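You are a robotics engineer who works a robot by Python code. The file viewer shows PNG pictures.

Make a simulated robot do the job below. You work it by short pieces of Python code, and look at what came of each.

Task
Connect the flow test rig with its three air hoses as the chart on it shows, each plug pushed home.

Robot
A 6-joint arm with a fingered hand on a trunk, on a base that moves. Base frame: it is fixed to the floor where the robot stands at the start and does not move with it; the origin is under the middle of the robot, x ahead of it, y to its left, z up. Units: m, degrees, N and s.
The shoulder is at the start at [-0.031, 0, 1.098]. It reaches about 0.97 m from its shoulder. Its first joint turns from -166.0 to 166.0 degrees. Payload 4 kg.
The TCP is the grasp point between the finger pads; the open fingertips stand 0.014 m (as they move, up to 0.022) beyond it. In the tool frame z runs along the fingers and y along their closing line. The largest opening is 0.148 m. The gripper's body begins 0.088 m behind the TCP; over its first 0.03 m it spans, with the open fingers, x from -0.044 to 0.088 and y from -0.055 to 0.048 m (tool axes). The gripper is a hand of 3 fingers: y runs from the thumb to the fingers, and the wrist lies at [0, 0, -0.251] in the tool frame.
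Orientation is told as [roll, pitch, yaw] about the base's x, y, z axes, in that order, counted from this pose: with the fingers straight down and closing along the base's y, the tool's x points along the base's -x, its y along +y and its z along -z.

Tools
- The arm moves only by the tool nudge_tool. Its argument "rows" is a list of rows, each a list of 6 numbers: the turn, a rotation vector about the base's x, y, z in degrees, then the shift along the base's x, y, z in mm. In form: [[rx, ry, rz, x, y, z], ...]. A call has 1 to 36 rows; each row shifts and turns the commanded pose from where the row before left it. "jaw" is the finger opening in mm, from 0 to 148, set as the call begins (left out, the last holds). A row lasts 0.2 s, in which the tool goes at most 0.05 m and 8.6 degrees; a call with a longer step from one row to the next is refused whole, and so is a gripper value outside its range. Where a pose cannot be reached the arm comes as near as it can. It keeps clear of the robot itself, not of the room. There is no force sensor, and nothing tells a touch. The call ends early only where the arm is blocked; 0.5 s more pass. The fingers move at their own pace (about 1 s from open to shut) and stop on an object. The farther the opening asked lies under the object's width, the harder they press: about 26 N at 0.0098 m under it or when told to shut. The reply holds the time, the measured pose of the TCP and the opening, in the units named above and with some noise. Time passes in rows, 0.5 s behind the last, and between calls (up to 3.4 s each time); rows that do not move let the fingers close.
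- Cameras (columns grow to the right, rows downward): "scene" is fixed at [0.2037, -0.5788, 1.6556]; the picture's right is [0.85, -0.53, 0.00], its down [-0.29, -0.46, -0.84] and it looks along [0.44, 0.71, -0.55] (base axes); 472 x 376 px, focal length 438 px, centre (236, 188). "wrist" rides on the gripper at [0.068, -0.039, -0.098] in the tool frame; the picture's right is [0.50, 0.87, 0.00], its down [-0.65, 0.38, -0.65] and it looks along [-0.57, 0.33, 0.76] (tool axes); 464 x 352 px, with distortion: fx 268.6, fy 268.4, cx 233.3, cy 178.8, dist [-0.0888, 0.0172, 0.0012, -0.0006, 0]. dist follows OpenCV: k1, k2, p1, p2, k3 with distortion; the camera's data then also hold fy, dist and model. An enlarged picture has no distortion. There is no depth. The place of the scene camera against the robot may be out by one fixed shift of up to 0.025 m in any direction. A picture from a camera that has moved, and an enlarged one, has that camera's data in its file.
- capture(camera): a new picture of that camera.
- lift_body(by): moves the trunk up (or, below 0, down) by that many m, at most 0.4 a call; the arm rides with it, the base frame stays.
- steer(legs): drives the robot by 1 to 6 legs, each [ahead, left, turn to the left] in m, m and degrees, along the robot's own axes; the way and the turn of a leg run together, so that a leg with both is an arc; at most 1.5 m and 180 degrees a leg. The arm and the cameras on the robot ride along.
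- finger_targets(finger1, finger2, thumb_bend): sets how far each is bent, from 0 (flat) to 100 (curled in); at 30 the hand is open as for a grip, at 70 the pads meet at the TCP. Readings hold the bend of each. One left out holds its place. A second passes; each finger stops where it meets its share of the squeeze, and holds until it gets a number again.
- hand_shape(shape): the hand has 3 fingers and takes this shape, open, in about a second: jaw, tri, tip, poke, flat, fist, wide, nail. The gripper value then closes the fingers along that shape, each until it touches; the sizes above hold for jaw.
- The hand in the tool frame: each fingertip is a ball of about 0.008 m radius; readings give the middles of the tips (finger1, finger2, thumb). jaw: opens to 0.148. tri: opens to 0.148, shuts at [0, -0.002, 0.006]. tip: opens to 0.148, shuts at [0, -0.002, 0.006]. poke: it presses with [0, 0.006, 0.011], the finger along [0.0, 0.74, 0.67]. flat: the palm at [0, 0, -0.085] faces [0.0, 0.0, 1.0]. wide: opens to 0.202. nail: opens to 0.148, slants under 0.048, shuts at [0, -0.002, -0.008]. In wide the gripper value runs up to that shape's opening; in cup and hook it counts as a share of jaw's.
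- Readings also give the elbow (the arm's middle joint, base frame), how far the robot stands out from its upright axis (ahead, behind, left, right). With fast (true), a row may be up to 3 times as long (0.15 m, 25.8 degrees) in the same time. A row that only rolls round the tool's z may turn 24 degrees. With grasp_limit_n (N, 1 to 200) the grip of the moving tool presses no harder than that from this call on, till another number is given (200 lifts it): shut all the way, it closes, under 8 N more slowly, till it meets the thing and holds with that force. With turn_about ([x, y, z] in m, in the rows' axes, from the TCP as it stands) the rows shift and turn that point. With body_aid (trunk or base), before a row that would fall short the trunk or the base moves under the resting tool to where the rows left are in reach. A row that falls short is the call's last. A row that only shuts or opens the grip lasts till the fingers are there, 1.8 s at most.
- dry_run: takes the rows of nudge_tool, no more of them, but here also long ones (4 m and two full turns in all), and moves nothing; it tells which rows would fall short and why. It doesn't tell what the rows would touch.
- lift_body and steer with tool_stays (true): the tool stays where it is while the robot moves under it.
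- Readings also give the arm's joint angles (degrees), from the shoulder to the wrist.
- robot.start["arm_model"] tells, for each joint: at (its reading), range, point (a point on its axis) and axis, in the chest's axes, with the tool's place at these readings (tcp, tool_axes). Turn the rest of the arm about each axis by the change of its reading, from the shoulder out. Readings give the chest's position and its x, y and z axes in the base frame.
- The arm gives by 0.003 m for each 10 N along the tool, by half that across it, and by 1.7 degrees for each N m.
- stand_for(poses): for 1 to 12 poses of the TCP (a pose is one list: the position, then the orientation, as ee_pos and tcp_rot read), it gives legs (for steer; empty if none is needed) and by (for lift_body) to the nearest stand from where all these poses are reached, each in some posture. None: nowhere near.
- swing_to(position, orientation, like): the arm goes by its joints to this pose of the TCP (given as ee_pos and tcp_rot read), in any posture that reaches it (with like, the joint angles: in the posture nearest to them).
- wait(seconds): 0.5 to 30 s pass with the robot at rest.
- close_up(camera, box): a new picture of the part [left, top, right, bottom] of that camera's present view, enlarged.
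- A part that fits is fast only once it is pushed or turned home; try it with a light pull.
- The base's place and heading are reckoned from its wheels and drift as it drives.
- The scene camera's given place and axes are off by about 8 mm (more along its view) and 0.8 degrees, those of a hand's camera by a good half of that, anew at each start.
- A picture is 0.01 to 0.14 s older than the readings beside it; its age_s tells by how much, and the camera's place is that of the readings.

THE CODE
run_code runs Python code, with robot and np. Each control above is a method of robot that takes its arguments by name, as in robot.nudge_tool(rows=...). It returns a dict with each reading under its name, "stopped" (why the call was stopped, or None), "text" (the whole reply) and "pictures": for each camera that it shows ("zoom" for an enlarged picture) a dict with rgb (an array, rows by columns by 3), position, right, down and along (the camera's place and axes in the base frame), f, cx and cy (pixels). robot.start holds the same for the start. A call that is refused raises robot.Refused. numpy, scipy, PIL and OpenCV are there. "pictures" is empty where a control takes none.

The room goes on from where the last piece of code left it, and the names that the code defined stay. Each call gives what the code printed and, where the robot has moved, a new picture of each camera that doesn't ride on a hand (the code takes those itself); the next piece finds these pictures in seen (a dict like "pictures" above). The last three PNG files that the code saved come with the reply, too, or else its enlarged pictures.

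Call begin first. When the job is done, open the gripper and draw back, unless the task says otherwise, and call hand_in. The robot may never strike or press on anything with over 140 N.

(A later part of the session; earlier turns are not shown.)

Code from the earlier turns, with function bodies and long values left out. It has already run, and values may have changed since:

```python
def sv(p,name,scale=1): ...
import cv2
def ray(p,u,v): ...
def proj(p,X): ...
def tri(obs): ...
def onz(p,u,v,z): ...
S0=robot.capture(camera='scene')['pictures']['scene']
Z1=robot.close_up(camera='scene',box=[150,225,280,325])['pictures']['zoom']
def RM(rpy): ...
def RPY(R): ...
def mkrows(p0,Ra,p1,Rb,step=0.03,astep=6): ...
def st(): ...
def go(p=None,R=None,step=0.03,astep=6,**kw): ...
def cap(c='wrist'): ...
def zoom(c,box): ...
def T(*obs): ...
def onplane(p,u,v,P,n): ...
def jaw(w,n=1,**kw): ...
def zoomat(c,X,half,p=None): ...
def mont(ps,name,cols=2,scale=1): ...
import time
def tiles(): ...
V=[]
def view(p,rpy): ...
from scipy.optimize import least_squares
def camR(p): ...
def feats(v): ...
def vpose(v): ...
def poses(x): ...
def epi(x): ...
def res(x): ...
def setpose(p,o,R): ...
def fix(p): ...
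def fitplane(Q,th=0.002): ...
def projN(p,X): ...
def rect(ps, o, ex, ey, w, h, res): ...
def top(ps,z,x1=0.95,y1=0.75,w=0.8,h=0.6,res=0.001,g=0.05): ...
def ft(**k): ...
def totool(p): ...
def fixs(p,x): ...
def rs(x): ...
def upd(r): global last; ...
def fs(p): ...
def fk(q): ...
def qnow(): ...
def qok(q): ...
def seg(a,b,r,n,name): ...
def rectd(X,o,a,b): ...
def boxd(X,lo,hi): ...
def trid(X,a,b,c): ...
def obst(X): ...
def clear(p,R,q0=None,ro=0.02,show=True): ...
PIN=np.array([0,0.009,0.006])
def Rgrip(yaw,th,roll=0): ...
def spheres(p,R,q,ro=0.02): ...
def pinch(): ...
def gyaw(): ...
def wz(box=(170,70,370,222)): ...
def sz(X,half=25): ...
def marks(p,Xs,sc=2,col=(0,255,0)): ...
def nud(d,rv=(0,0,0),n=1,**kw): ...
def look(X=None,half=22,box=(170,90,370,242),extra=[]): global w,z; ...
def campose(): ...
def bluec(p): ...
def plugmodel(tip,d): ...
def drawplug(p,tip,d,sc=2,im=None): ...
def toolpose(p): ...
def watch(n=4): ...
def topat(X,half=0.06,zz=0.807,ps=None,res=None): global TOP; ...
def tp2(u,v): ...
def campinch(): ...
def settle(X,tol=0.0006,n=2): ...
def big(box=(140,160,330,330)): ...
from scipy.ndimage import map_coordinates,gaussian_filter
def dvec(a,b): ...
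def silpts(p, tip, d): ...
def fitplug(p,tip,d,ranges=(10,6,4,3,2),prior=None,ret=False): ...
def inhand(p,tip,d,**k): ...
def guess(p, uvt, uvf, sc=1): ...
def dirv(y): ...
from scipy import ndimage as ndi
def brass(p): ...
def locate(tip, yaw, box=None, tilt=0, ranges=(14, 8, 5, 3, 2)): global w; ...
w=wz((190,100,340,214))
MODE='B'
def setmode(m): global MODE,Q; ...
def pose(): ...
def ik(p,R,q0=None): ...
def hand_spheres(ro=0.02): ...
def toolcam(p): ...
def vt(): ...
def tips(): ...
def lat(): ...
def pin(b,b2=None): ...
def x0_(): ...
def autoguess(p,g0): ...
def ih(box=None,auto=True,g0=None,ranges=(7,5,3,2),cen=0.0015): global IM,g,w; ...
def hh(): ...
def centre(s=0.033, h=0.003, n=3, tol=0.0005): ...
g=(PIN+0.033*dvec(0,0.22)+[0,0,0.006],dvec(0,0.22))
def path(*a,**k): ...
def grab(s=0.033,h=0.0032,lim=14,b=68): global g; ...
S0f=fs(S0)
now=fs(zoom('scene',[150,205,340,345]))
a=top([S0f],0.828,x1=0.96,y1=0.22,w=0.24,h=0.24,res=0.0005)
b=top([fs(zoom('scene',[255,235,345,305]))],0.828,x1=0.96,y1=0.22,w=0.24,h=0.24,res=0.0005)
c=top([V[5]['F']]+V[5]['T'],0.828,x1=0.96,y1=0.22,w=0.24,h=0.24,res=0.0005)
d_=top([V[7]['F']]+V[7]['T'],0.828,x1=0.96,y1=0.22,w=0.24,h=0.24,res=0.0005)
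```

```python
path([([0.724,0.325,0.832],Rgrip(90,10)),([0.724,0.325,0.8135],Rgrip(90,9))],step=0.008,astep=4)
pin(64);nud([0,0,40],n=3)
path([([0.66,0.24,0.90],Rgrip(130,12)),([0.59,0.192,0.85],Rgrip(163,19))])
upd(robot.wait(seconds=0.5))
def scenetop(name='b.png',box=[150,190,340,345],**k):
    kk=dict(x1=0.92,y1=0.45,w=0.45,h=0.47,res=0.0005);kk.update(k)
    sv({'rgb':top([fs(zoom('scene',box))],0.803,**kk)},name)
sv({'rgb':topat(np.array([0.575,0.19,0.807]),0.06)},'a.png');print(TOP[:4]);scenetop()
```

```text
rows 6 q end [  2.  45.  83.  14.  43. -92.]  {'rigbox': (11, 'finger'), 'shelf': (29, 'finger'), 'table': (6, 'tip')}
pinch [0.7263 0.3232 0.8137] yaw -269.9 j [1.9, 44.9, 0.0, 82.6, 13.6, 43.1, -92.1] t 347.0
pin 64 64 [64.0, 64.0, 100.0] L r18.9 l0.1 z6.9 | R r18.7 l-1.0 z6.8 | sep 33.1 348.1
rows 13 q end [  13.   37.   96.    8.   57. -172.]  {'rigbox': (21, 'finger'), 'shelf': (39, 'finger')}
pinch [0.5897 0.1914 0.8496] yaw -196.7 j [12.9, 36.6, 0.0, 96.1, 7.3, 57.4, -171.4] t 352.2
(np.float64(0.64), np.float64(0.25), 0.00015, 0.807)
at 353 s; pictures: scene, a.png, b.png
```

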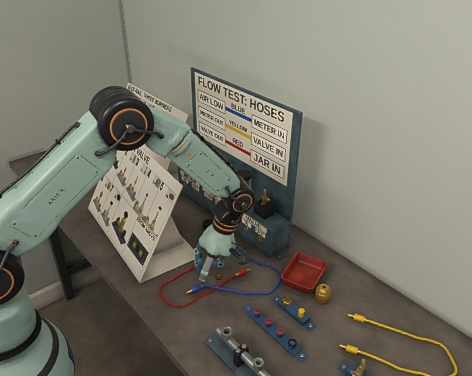

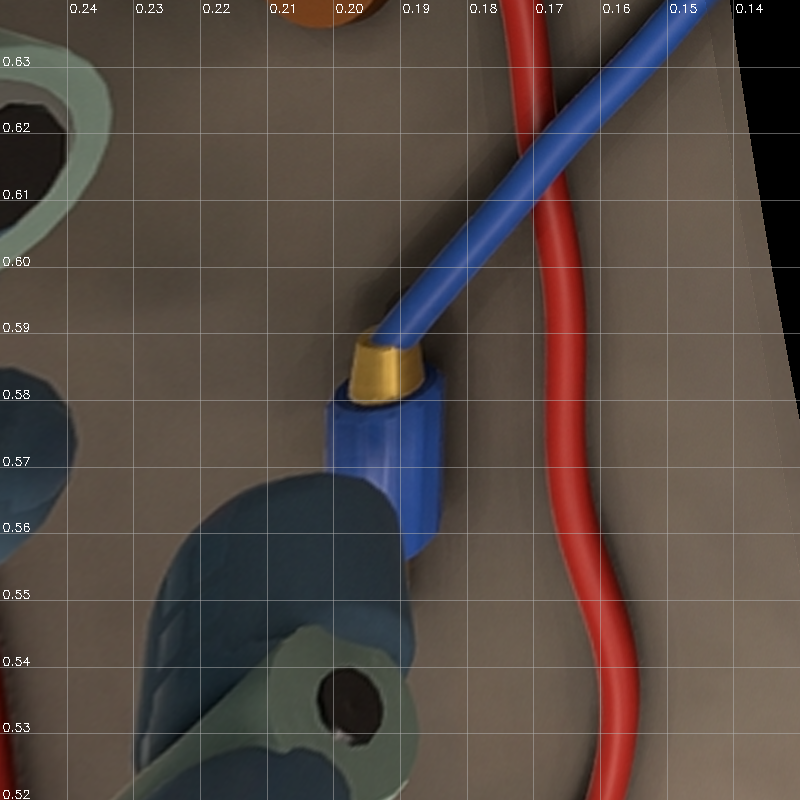

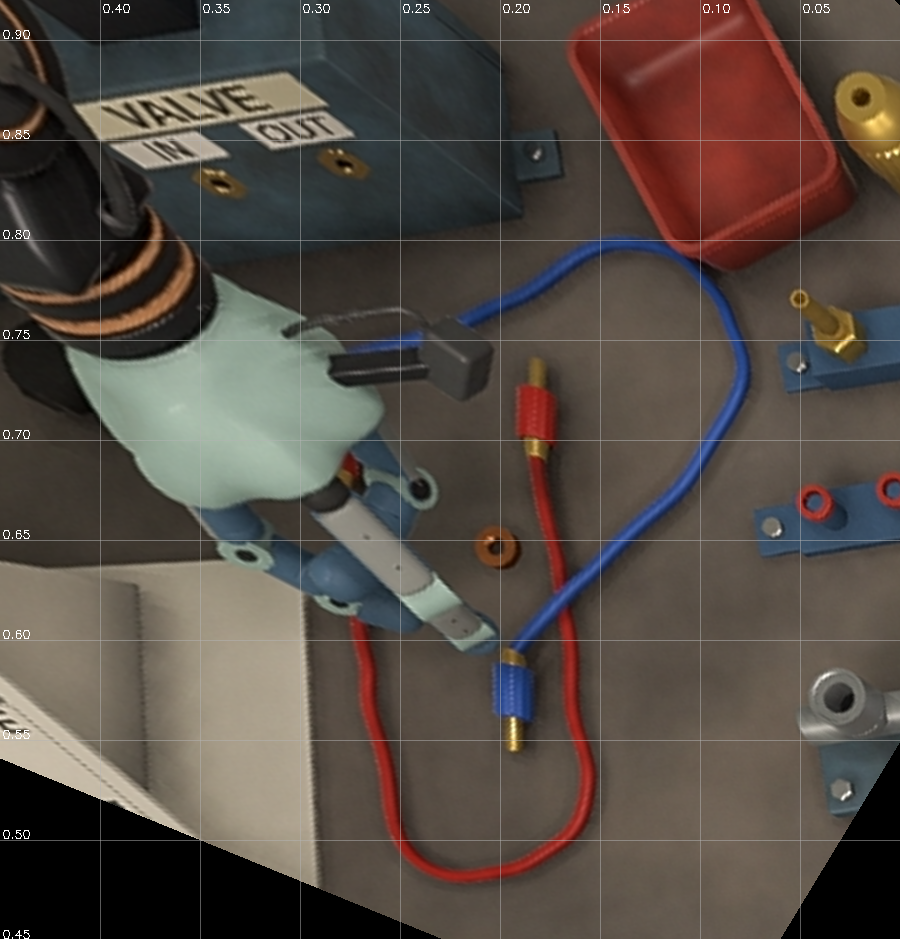

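```python
X=np.array([0.547,0.1932,0.8115])
path([(X+[0,0,0.03],Rgrip(160,10)),(X,Rgrip(160,10))],step=0.012)
pin(67.5);nud([2,11,0],n=4);pin(64.5)
nud([0,0,20],n=2)
path([([0.575,0.196,0.835],Rgrip(160,19)),([0.575,0.196,0.818],Rgrip(160,19))],step=0.012)
ih(g0=(PIN+0.033*dvec(0,0.33)+[0,0,0.011],dvec(0,0.33)),cen=None,ranges=(14,9,6,4,3,2));sv({'rgb':IM},'a.png');sv(sz(pinch(),25),'b.png',2)
```

```text
rows 7 q end [  12.   32.  114.    8.   35. -170.]  {'table': (4, 'tip')}
pinch [0.5479 0.1928 0.8115] yaw -200.1 j [12.0, 32.1, 0.0, 113.3, 7.9, 35.9, -169.0] t 354.4
pin 67.5 67.5 [67.0, 67.0, 100.0] L r13.5 l-0.3 z6.3 | R r13.7 l-0.1 z5.2 | sep 23.5 355.7
pin 64.5 64.5 [64.0, 64.0, 99.0] L r19.0 l-0.0 z5.5 | R r19.5 l0.3 z6.3 | sep 33.1 358.1
rows 5 q end [  13.   39.  100.    9.   52. -170.]  {'table': (11, 'tip')}
pinch [0.5752 0.1954 0.8174] yaw -200.0 j [13.0, 38.6, 0.0, 99.2, 9.3, 52.1, -170.3] t 360.5
no auto
tip [ 2.2349 40.9326 24.518 ] yaw 4.4 th 11.8 pinch from tip 35.1 axis-pin [-0.4 -2.3 11.3] e 0.43
at 360 s; pictures: scene, a.png, b.png
```

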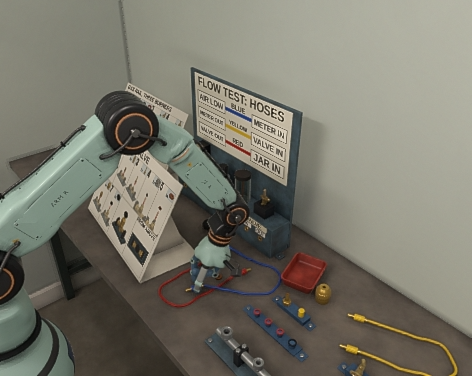

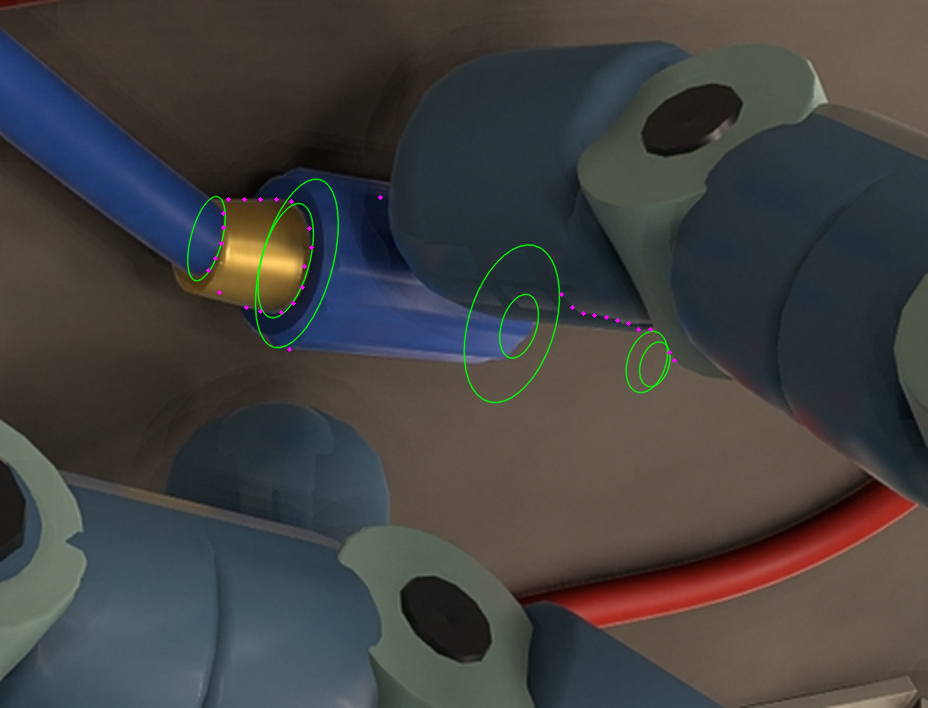

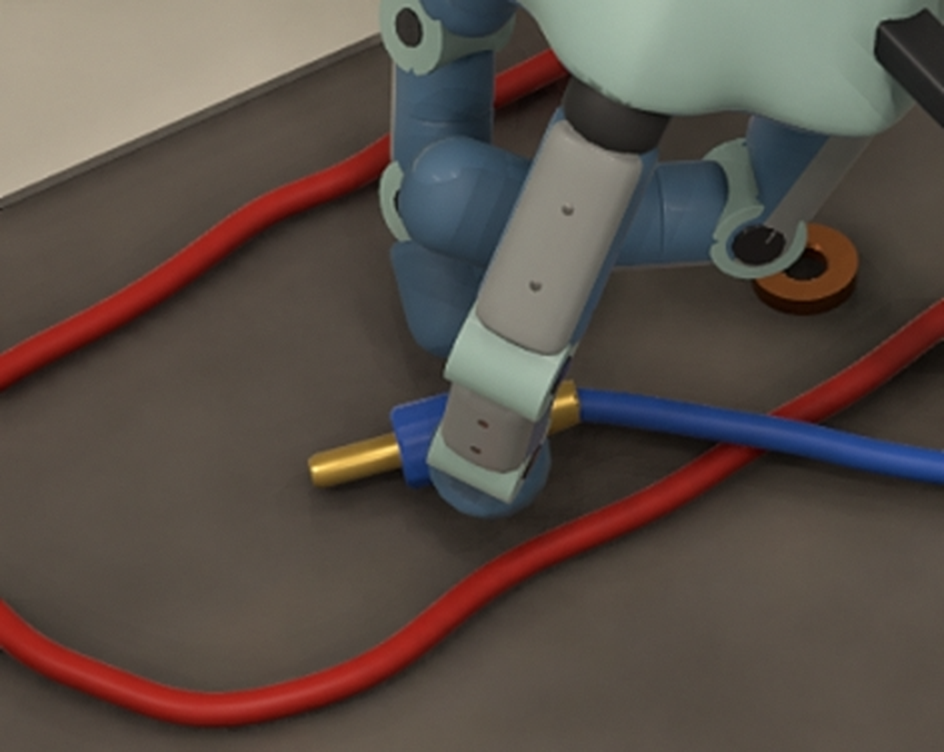

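```python
z=sz(pinch(),25);a=onz(z,312/2,472/2,0.807);b=onz(z,579/2,401/2,0.807);print(a,b,np.linalg.norm(a-b),np.degrees(np.arctan2(*(a-b)[1::-1])))
f=onz(w,197/2,248/2,0.807);print(f)
yy=np.degrees(np.arctan2(*(a-b)[1::-1]))
t,d,y,im=locate(f+0.048*dirv(yy),yy,ranges=(8,5,3,2));sv({'rgb':im},'a.png');print(t-0.033*d,campinch())
```

```text
[0.5449 0.1988 0.807 ] [0.5933 0.1896 0.807 ] 0.04929637130332857 169.22040921561123
[0.5898 0.1913 0.807 ]
tip [0.5432 0.1996 0.8077] yaw 168.5 tilt -0.8 e 0.37
[0.5755 0.193  0.8082] [0.5771 0.1952 0.8174]
at 360 s; pictures: a.png
```

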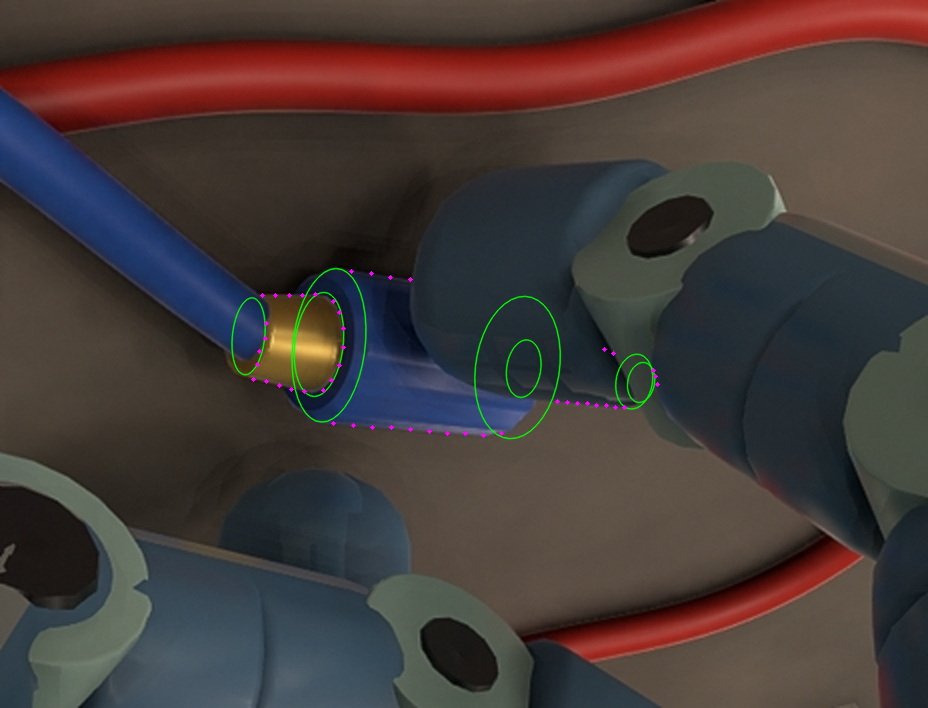

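```python
X=t-0.006*d;X[2]=0.8112
path([(pinch()+[0,0,0.012],Rgrip(160,15)),(X+[0,0,0.02],Rgrip(160,10)),(X,Rgrip(160,10))],step=0.012)
pin(68);nud([3,11,0],n=4);pin(64.5)
nud([0,0,20],n=2)
path([([0.576,0.195,0.835],Rgrip(160,19)),([0.576,0.195,0.816],Rgrip(160,19))],step=0.012)
t,d,y,im=locate(f+0.048*dirv(157),157);sv({'rgb':im},'a.png');print(t-0.033*d,campinch());sv(sz(pinch(),25),'b.png',2)
```

```text
rows 7 q end [  12.   32.  113.    8.   36. -169.]  {'table': (4, 'tip')}
pinch [0.5497 0.1995 0.8095] yaw -200.0 j [11.4, 32.2, 0.0, 113.2, 8.5, 35.6, -168.9] t 362.2
pin 68 68 [68.0, 68.0, 100.0] L r11.6 l-0.6 z5.9 | R r12.3 l-0.4 z6.1 | sep 20.5 363.4
pin 64.5 64.5 [64.0, 64.0, 100.0] L r19.2 l-0.1 z5.7 | R r19.3 l-1.0 z6.9 | sep 33.8 365.9
rows 5 q end [  13.   39.   99.    9.   52. -171.]  {'table': (9, 'tip')}
pinch [0.5761 0.196  0.8143] yaw -199.9 j [13.1, 38.9, 0.0, 99.0, 9.4, 52.2, -170.5] t 368.2
tip [0.5511 0.2103 0.8042] yaw 151.0 tilt -6.4 e 0.21
[0.5798 0.1944 0.8079] [0.5778 0.1938 0.8149]
at 368 s; pictures: scene, a.png, b.png
```

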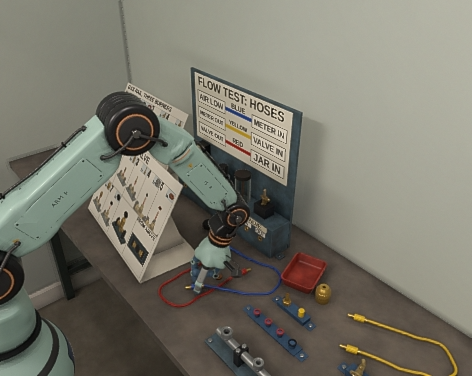

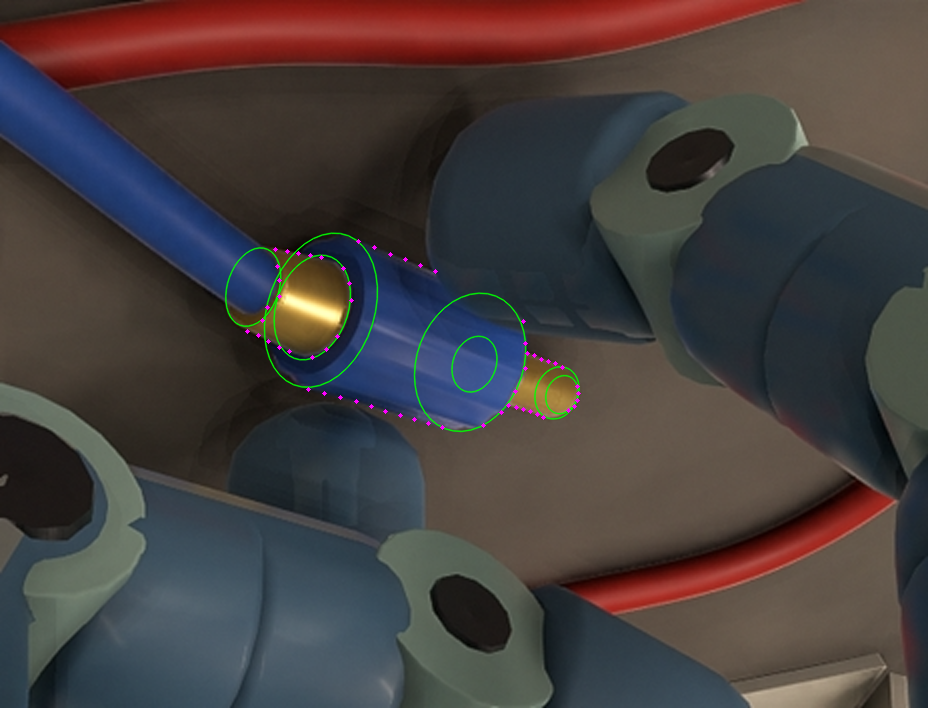

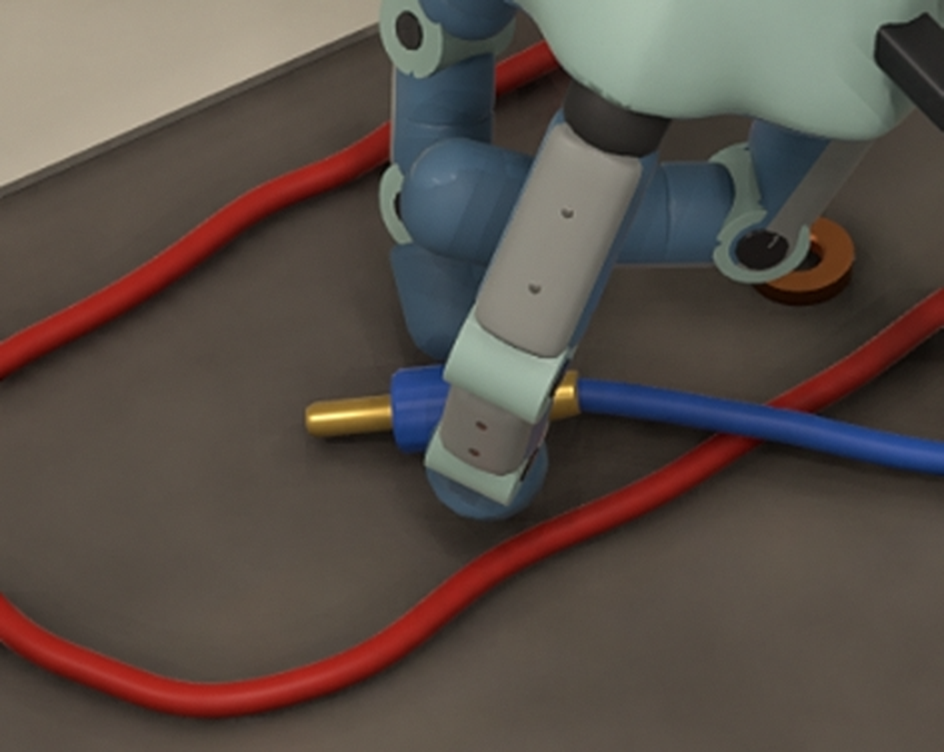

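```python
path([([0.579,0.1945,0.814],Rgrip(155,18))],step=0.012)
def grab(s=0.033,h=0.0032,lim=14,b=68,g0=None):
    global g
    th=np.arcsin(pose()[1][2,1]);g=g0 or (PIN+s*dvec(0,th)+[0,0,0.006],dvec(0,th))
    centre(s=s,h=h);pin(65.5);nud([0,0,0],grasp_limit_n=lim)
    ih();print('   ',hh(),campinch(),lat())
    pin(b);upd(robot.wait(seconds=0.7));ih();print('   ',hh(),campinch(),lat())
    nud([0,0,9],n=2);upd(robot.wait(seconds=0.5));ih();print('   ',hh(),campinch(),lat())
grab(h=0.0026)
sv({'rgb':IM},'a.png');sv(sz(pinch(),25),'b.png',2)
```

```text
rows 1 q end [  14.   39.  100.   11.   50. -168.]  {'table': (7, 'tip')}
pinch [0.5788 0.1934 0.8157] yaw -205.1 j [13.8, 38.5, 0.0, 99.8, 10.8, 50.7, -167.4] t 368.9
tip [-3.8287 38.0666 26.5146] yaw -4.6 th 24.6 pinch from tip 35.2 axis-pin [-1.2 -2.8  5.9] e 0.21
   err [-0.7  2.  -4.4]
tip [-2.0279 38.68   22.2347] yaw -4.1 th 24.6 pinch from tip 33.8 axis-pin [ 0.2 -1.   2.2] e 0.23
   err [-0.5  0.1  0.1]
tip [-1.8522 38.4023 21.946 ] yaw -4.3 th 24.6 pinch from tip 33.4 axis-pin [ 0.4 -0.9  2. ] e 0.20
   err [-0.5 -0.   0.1]
pin 65.5 65.5 [65.0, 65.0, 100.0] L r17.4 l0.3 z7.0 | R r17.2 l-0.6 z5.2 | sep 30.5 370.6
tip [-6.1546 39.0016 21.5711] yaw -11.5 th 21.0 pinch from tip 34.2 axis-pin [ 0.2 -1.3  3.3] e 0.15
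    h 3.0 s 34.8 [0.5791 0.1955 0.8117] L r17.4 l0.3 z7.0 | R r17.2 l-0.6 z5.2 | sep 30.5
pin 68 68 [66.0, 66.0, 100.0] L r14.4 l1.1 z7.9 | R r13.1 l-1.5 z7.5 | sep 25.1 372.2
tip [-4.029  38.0065 22.1049] yaw -7.7 th 19.1 pinch from tip 32.9 axis-pin [ 0.1 -1.8  5.3] e 0.23
    h 2.9 s 35.6 [0.5783 0.1939 0.8122] L r14.0 l1.2 z7.6 | R r13.1 l-1.5 z7.5 | sep 24.8
tip [-7.1645 41.4609 30.1002] yaw -1.9 th 16.6 pinch from tip 38.2 axis-pin [-5.9 -4.1 13.2] e 0.44
    h 10.8 s 40.4 [0.5779 0.1941 0.8199] L r13.6 l1.1 z6.7 | R r15.3 l-1.2 z8.7 | sep 26.3
at 374 s; pictures: scene, a.png, b.png
```

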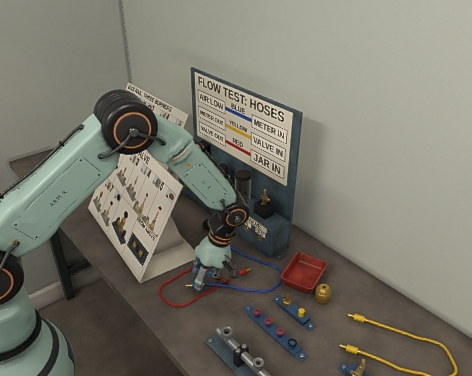

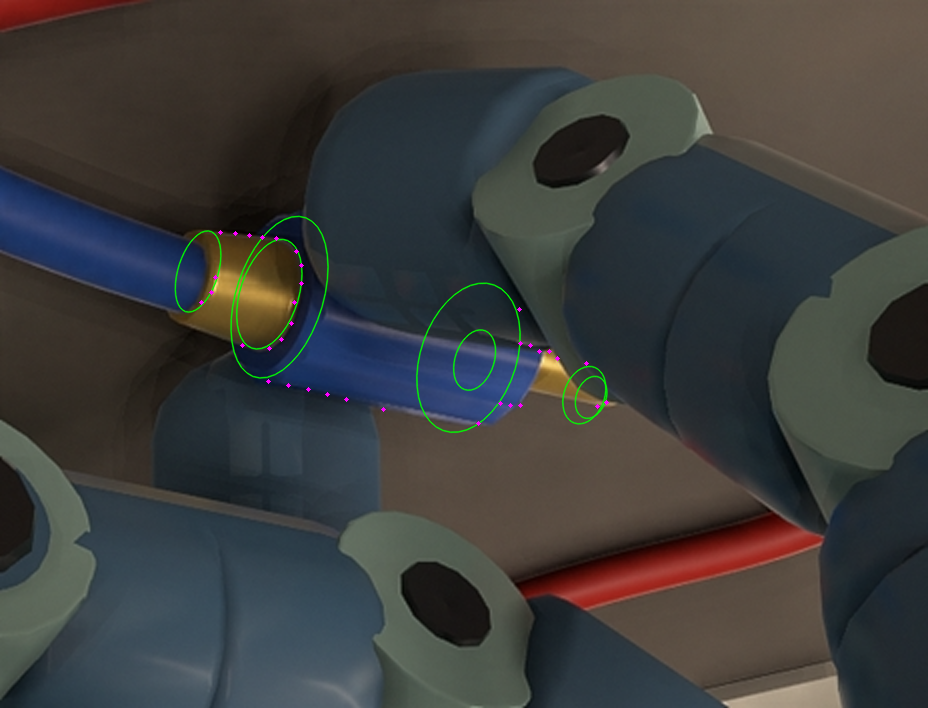

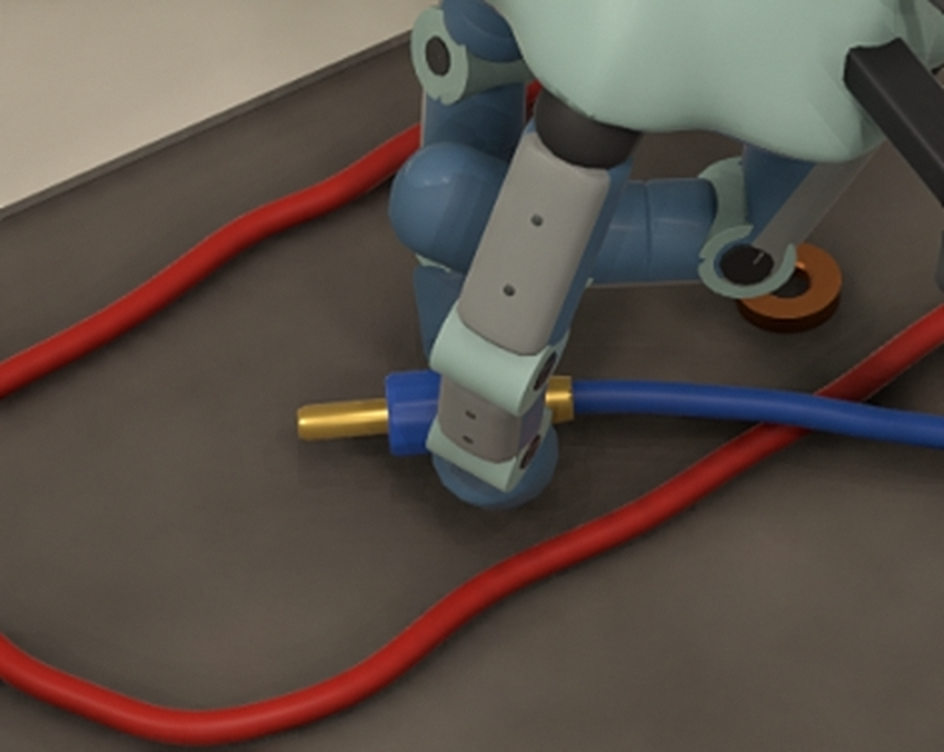

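```python
OCC=None
def occl(q):
    # mask of what the near finger hides; q is a picture placed in the tool frame
    a,b,c=vt();near,far=(a,b) if MODE=='B' else (b,a);sx=1 if MODE=='B' else -1
    e=np.array([.866*sx,.5,0]);ro=near@e;dr=ro-0.019
    ch=[near+[0,0,0.001],e*(0.0366+dr*0.8)+[0,0,-0.010+0.5*(near[2]-0.006)],e*(0.05+dr*0.5)+[0,0,-0.040]]
    m=np.zeros(q['rgb'].shape[:2],'uint8')
    for X,r,_ in seg(ch[0],ch[1],0.0102,8,'')+seg(ch[1],ch[2],0.0100,10,'')+[(far,0.0098,'')]:
        u,v=proj(q,X);cv2.circle(m,(int(u),int(v)),int(r*q['f']/((X-q['position'])@q['along'])),1,-1)
    return m
def fitplug(p,tip,d,ranges=(10,6,4,3,2),prior=None,occ=None,score=False):
    im=np.asarray(p['rgb']).astype(float);im=np.sqrt(im+4);im=np.stack([gaussian_filter(im[...,k],0.8) for k in range(3)],-1)
    tip=np.array(tip,float);d=np.array(d,float)/np.linalg.norm(d);H,Wd=im.shape[:2]
    a=np.cross(d,[0.1,0.2,1]);a/=np.linalg.norm(a);b=np.cross(d,a);t0,d0=tip.copy(),d.copy()
    def par(x):
        dd=d0+a*x[3]+b*x[4];dd/=np.linalg.norm(dd);return t0+x[:3]+0.03*(dd-d0),dd
    x=np.zeros(5)
    for rg in ranges:
        X,N,tag=silpts(p,*par(x));uv=np.c_[projN(p,X)];n2=np.c_[projN(p,X+1e-4*N)]-uv
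        dd=par(x)[1];ax=np.c_[projN(p,X+1e-4*dd)]-uv;ax/=np.linalg.norm(ax,axis=1)[:,None]
        il=np.isin(tag,['nose','sleeve','fer']);n2[il]-=(n2[il]*ax[il]).sum(1)[:,None]*ax[il]
        n2/=np.linalg.norm(n2,axis=1)[:,None]
        ts=np.arange(-rg,rg+.01,0.25);pts=uv[:,None]+ts[None,:,None]*n2[:,None]-0.5
        def samp(q):return np.stack([map_coordinates(im[...,k],[q[...,1],q[...,0]],order=1,mode='nearest') for k in range(3)],-1)
        g_=np.linalg.norm(samp(pts+n2[:,None])-samp(pts-n2[:,None]),axis=-1)
        k=(g_*(1-0.3*(ts/rg)**2)).argmax(1);gm=g_[np.arange(len(k)),k];ok=(gm>0.6)&(k>0)&(k<len(ts)-1)
        tgt=uv+ts[k][:,None]*n2
        if occ is not None:
            ii=np.clip(np.round(uv).astype(int),0,[Wd-1,H-1]);ok&=(occ[ii[:,1],ii[:,0]]==0)|np.isin(tag,['fer','fer0','fer1'])
        wgt=np.minimum(gm/2.0,1)*ok
        def f(x):
            Xs=silpts(p,*par(x))[0];e=((np.c_[projN(p,Xs)]-tgt)*n2).sum(1)*wgt
            return np.r_[e,x[:3]/0.01,x[3:]/0.3] if prior is None else np.r_[e,prior(*par(x))]
        s_=least_squares(f,x,x_scale=[1e-3]*3+[0.03]*2,loss='cauchy',f_scale=max(0.5,rg/4));x=s_.x
    tip,d=par(x);im2=drawplug(p,tip,d)
    if occ is not None:
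        cs,_=cv2.findContours(occ,cv2.RETR_EXTERNAL,cv2.CHAIN_APPROX_NONE);cv2.drawContours(im2,[c*2 for c in cs],-1,(255,255,0),1)
    for t_,o in zip(tgt,ok):
        if o:cv2.circle(im2,tuple(np.round(t_*2).astype(int).tolist()),2,(255,0,255),-1)
    e=np.abs(s_.fun[:len(ok)])/np.maximum(wgt,1e-6)
    return tip,d,im2,float((wgt*np.exp(-(e/0.8)**2)).sum())
def ferrule(p,q,g0):
    lab,n=ndi.label(brass(p));cs=[np.array(ndi.center_of_mass(lab==k))[::-1] for k in range(1,n+1) if (lab==k).sum()>300]
    uf=proj(q,g0[0]-g0[1]*0.044)
    if not cs:return None
    c=min(cs,key=lambda c:np.linalg.norm(c-uf));return c if np.linalg.norm(c-uf)<60 else None
def ih(box=None,auto=True,g0=None,ranges=(7,5,3,2),cen=0.0012,fer=True):
    global g,w,IM
    w=wz(box or ((190,100,340,214) if MODE=='B' else (130,100,280,214)));q=toolcam(w)
    if g0 is not None:g=g0
    x0=x0_();occ=occl(q)
    pr=(lambda t,d:np.array([((t-d*((t-PIN)@d))[0]-x0)/cen])) if cen else None
    starts=[g]
    if auto:
        c=ferrule(w,q,g) if fer else None;f0=g[0]-0.0438*g[1]
        f=f0 if c is None else onplane(q,*c,[x0 if cen else f0[0],0,0],np.array([1.,0,0]))
        a0,b0=np.arctan2(g[1][0],g[1][1]),np.arcsin(g[1][2])
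        for da,db in [(0,0),(.12,0),(-.12,0),(.24,0),(-.24,0),(.12,-.12),(0,-.12),(-.12,-.12),(0,.12)]:
            d=dvec(a0+da,b0+db);starts.append((f+0.0438*d,d))
    best=max((fitplug(q,*s_,ranges=ranges,prior=pr,occ=occ) for s_ in starts),key=lambda r:r[3])
    t,dd,IM,e=best;g=(t,dd);s_=(t-PIN)@dd;c=t-dd*s_
    print('tip',(t*1000).round(1),'yaw %.1f th %.1f'%(np.degrees(np.arctan2(dd[0],dd[1])),np.degrees(np.arcsin(dd[2]))),'from tip %.1f'%(s_*1000),'axis-pin',((c-PIN)*1000).round(1),'score %.0f'%e)
    return IM
t0=time.time();ih(g0=(np.array([0.002,0.039,0.02]),dvec(0.1,0.28)));print(hh(),time.time()-t0);sv({'rgb':IM},'a.png')
z=sz(pinch(),20);p,R=toolpose(w);sv({'rgb':drawplug(z,p+R@g[0],R@g[1])},'b.png')
```

```text
tip [ 0.7 38.7 22.1] yaw 2.9 th 16.6 from tip 33.0 axis-pin [-0.9 -1.9  6.6] score 26
h 4.3 s 35.3 9.042399644851685
at 374 s; pictures: a.png, b.png
```

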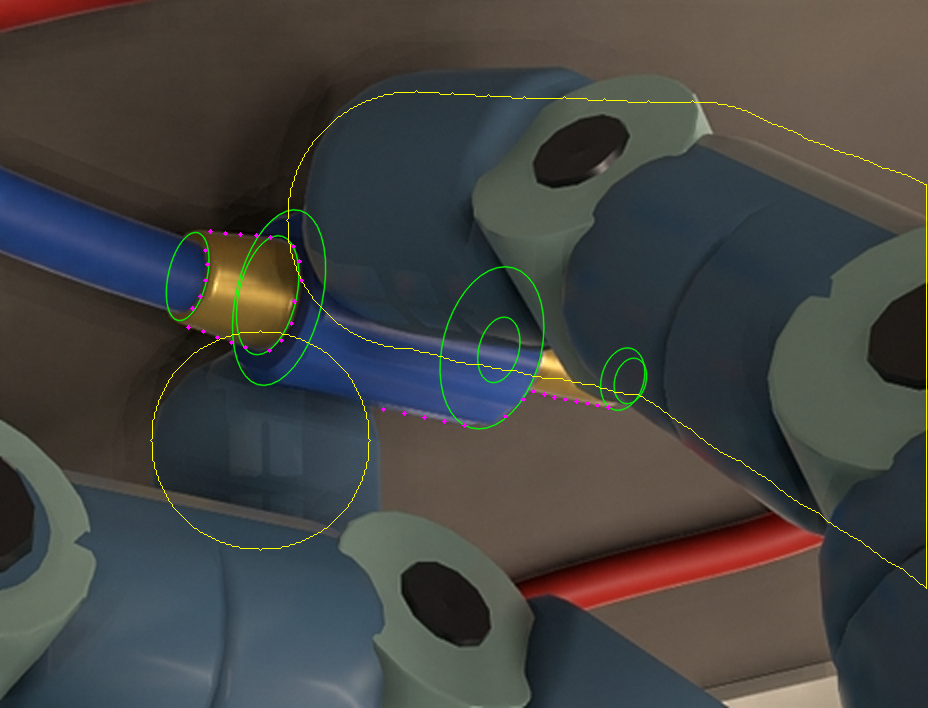

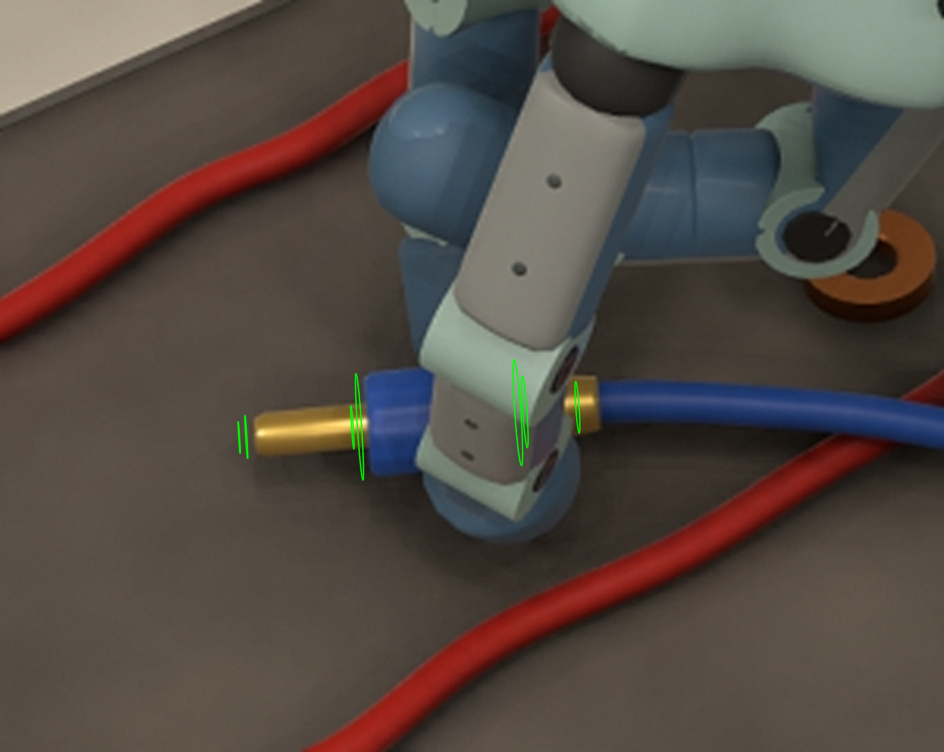

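```python
path([([0.59,0.19,0.88],Rgrip(153,18)),([0.625,0.205,0.95],Rgrip(140,20))],step=0.012,astep=4)
ih();print('   ',hh(),lat())
a=[IM[::2,::2],fs(zoom('scene',[150,170,340,330]))]
path([([0.675,0.25,0.97],Rgrip(118,20))],step=0.012,astep=4)
ih();print('   ',hh(),lat())
mont(a+[IM[::2,::2],fs(zoom('scene',[150,170,340,330]))],'a.png');sv(cap(),'b.png',2)
```

```text
rows 13 q end [  16.   30.   89.   14.   70. -153.]  {'table': (23, 'tip')}
pinch [0.624  0.2047 0.9498] yaw -219.8 j [15.4, 29.9, 0.0, 88.8, 14.0, 70.1, -152.6] t 377.1
tip [ 3.2 38.8 19.5] yaw 6.1 th 13.1 from tip 32.3 axis-pin [-0.2 -1.4  6.2] score 22
    h 3.9 s 34.7 L r11.7 l-0.1 z6.7 | R r15.3 l-1.2 z8.7 | sep 24.1
rows 6 q end [  13.   31.   83.   20.   69. -131.]  {}
pinch [0.6743 0.2508 0.9707] yaw -241.9 j [13.2, 31.2, 0.0, 82.6, 20.6, 69.7, -130.8] t 378.7
tip [ 2.3 39.5 19.4] yaw 6.0 th 11.2 from tip 32.6 axis-pin [-1.1 -1.3  7.1] score 26
    h 4.4 s 35.8 L r11.9 l1.9 z7.5 | R r15.3 l-1.2 z8.7 | sep 25.3
at 379 s; pictures: scene, a.png, b.png
```

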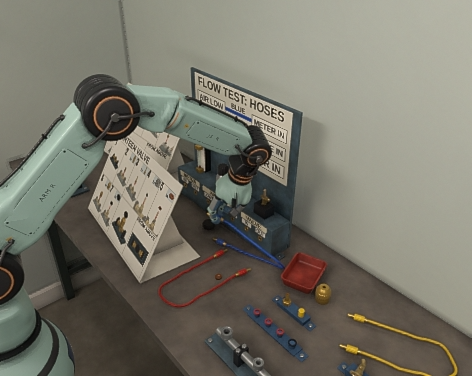

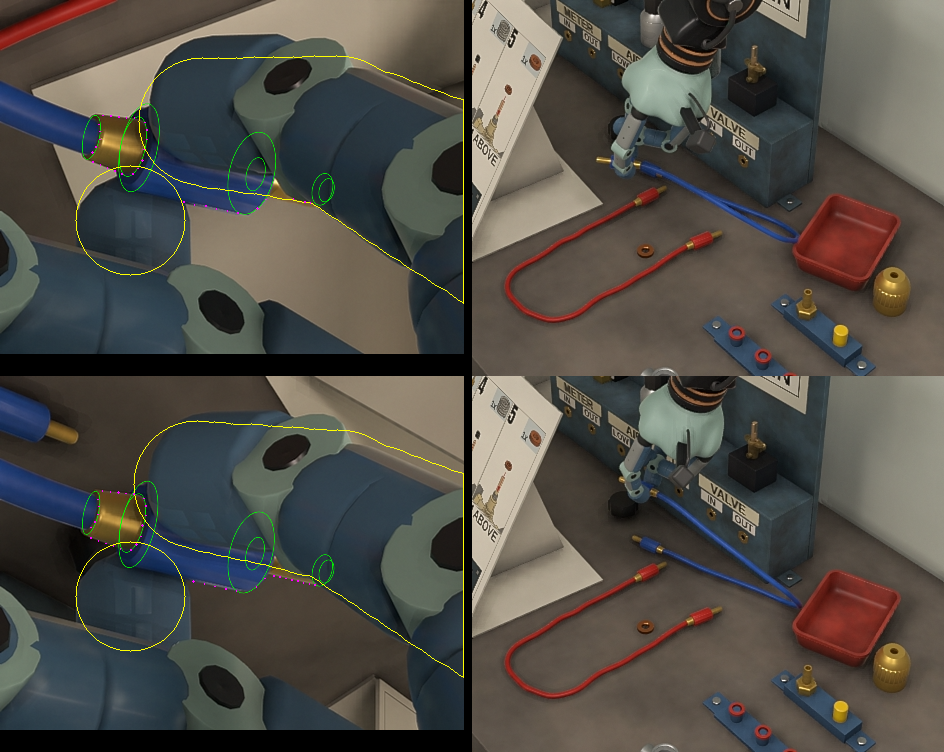

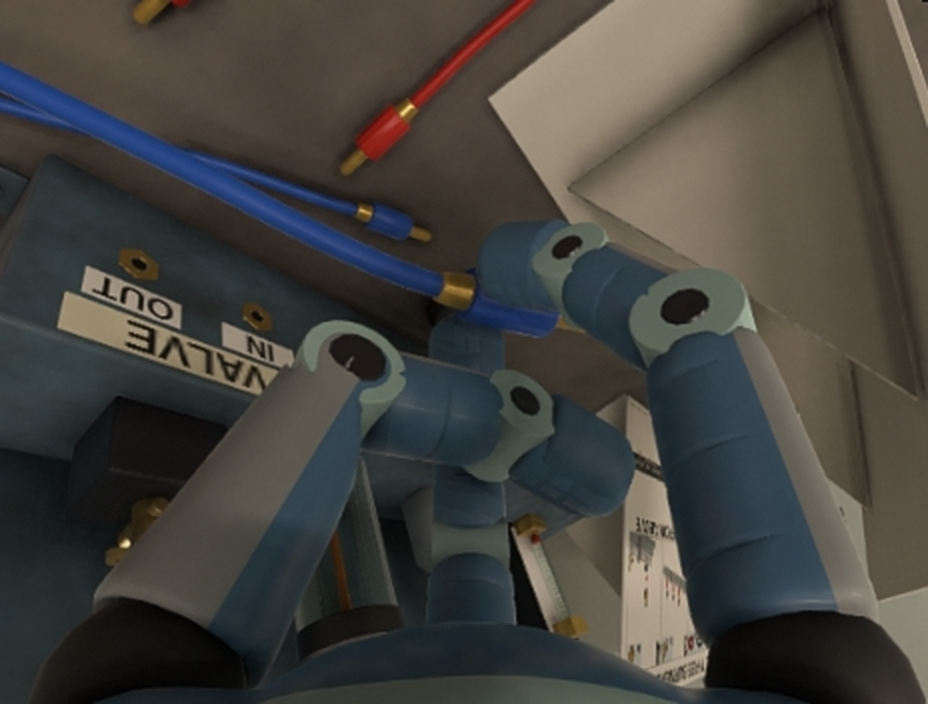

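```python
path([([0.72,0.33,0.96],Rgrip(92,18)),([0.735,0.41,0.94],Rgrip(68,15))],step=0.012,astep=4)
ih();print('   ',hh(),lat())
mont([IM[::2,::2],fs(zoom('scene',[150,150,340,320])),cap()],'a.png')
```

```text
rows 15 q end [ -5.  33.  83.  15.  47. -63.]  {'card': (14, 'cam'), 'rib': (38, 'cam'), 'rigbox': (36, 'tip'), 'shelf': (10, 'finger')}
pinch [0.7351 0.4095 0.9387] yaw 68.0 j [-4.9, 33.6, 0.0, 82.0, 15.2, 47.8, -63.0] t 382.0
tip [ 3.4 37.7 17.4] yaw 4.0 th 13.5 from tip 30.7 axis-pin [ 1.3 -1.1  4.2] score 27
    h 1.4 s 33.7 L r11.9 l1.9 z7.5 | R r15.3 l-1.2 z8.7 | sep 25.3
at 382 s; pictures: scene, a.png
```

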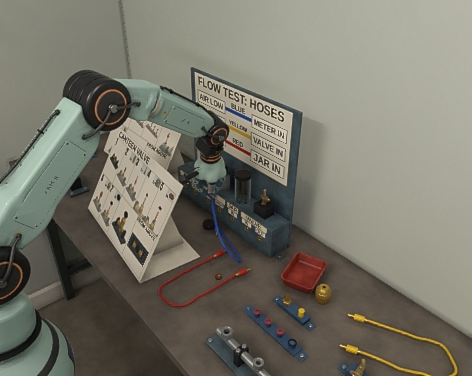

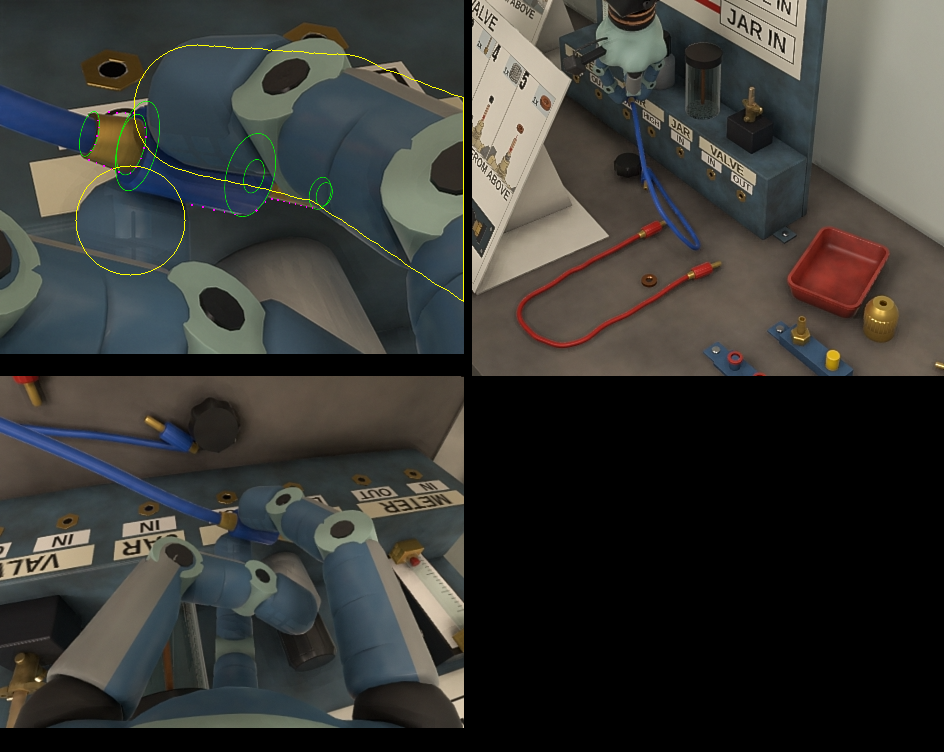

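```python
KN=np.array([0.7337,0.4117,0.8115])
def knobref(k): return top([V[k]['F']]+V[k]['T'],0.8115,x1=0.78,y1=0.45,w=0.1,h=0.1,res=0.00025,g=0.01)
topat(KN,0.05);cur=top(TOP[4],0.8115,x1=0.78,y1=0.45,w=0.1,h=0.1,res=0.00025,g=0.01)
mont([knobref(1),knobref(2),cur,top([sz(KN,16)],0.8115,x1=0.78,y1=0.45,w=0.1,h=0.1,res=0.00025,g=0.01)],'a.png')
sv(TOP[4][1],'b.png',2);sv(fs(zoom('scene',[180,180,290,275])),'c.png',2)
```

```text
at 382 s; pictures: a.png, b.png, c.png
```

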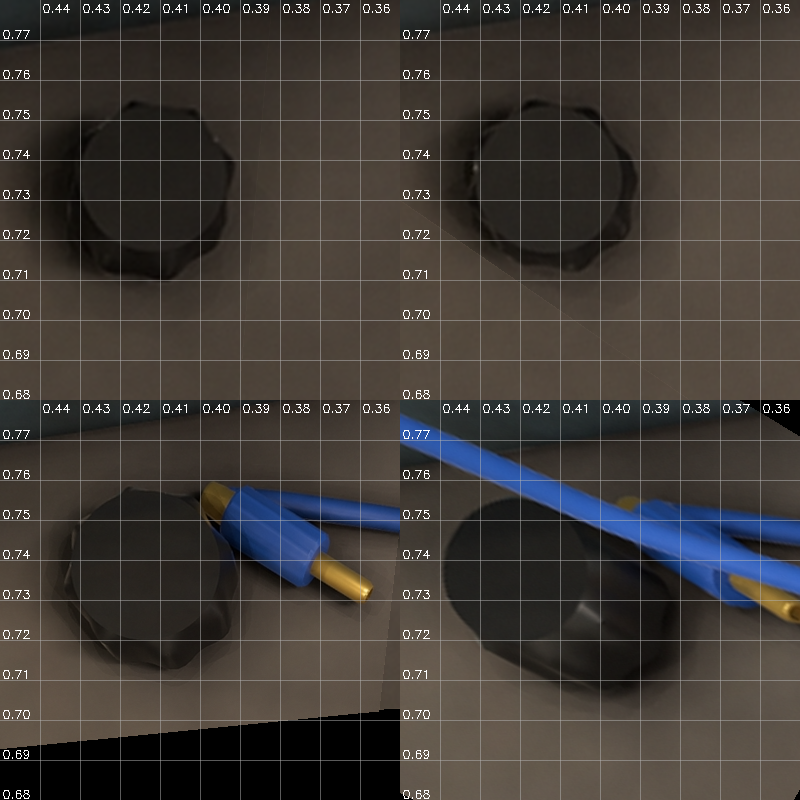

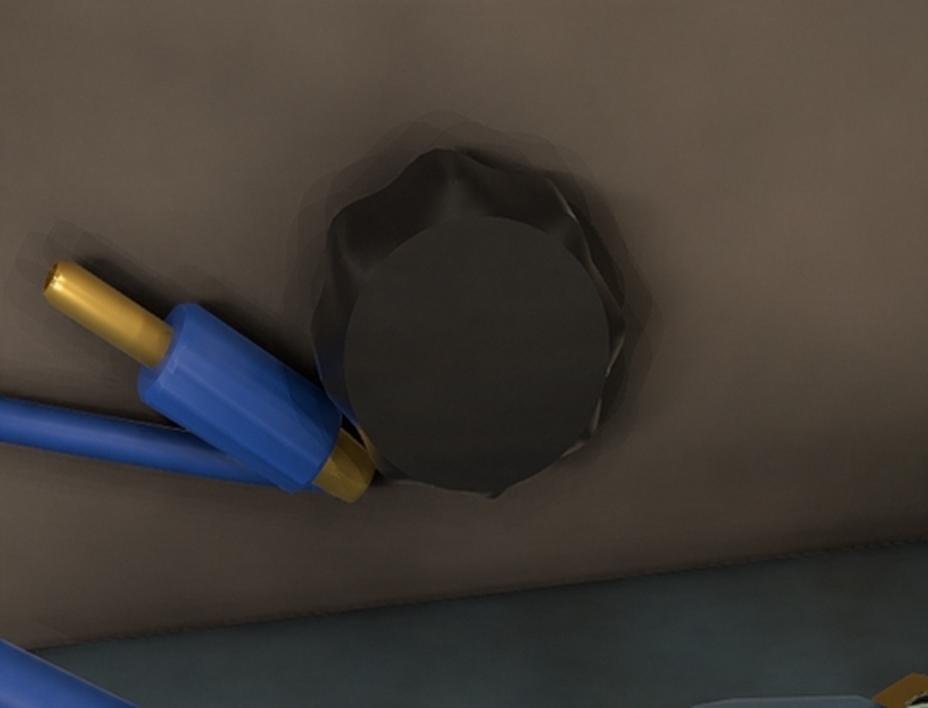

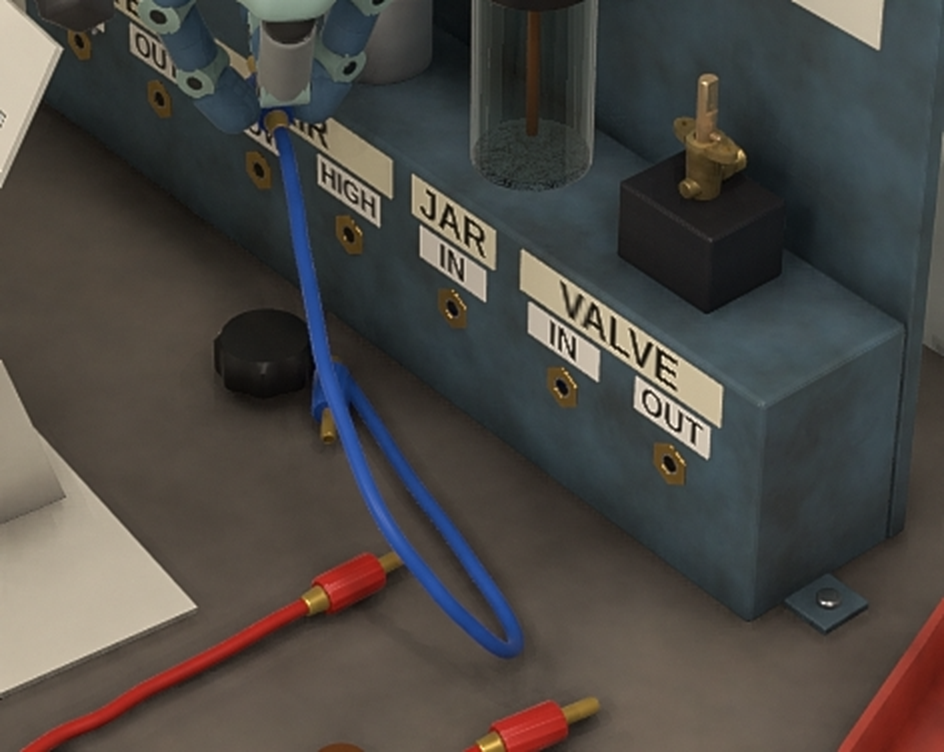

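```python
def held(): 
    s_=np.linalg.norm(vt()[0]-vt()[1]);return s_
path([([0.735,0.36,0.95],Rgrip(75,18)),([0.725,0.335,1.0],Rgrip(80,24))],step=0.012,astep=4)
ih();print('   ',hh(),lat())
a=[IM[::2,::2],fs(zoom('scene',[140,110,360,300]))]
path([([0.725,0.32,1.07],Rgrip(80,32))],step=0.012,astep=4)
ih();print('   ',hh(),lat())
mont(a+[IM[::2,::2],fs(zoom('scene',[140,110,360,300]))],'a.png');sv(cap(),'b.png',2)
```

```text
rows 10 q end [  7.  27.  85.  30.  57. -93.]  {'card': (14, 'cam'), 'rigbox': (38, 'tip'), 'shelf': (11, 'finger')}
pinch [0.7244 0.3363 1.0005] yaw 79.8 j [7.0, 27.1, 0.0, 85.6, 29.9, 56.4, -93.3] t 384.6
tip [ 3.1 39.3 17.7] yaw 6.1 th 9.7 from tip 32.0 axis-pin [-0.3 -1.   6.3] score 26
    h 3.6 s 35.2 L r11.9 l1.9 z7.5 | R r15.3 l-1.2 z8.7 | sep 25.3
rows 6 q end [ 12.  23.  83.  37.  65. -99.]  {'card': (39, 'cam')}
pinch [0.7276 0.3183 1.0705] yaw 80.1 j [12.2, 23.6, 0.0, 82.8, 37.3, 65.3, -98.5] t 386.1
tip [ 2.7 39.9 16.4] yaw 6.3 th 6.5 from tip 31.9 axis-pin [-0.8 -0.7  6.8] score 27
    h 4.3 s 35.4 L r11.9 l1.9 z7.5 | R r15.3 l-1.2 z8.7 | sep 25.3
at 386 s; pictures: scene, a.png, b.png
```

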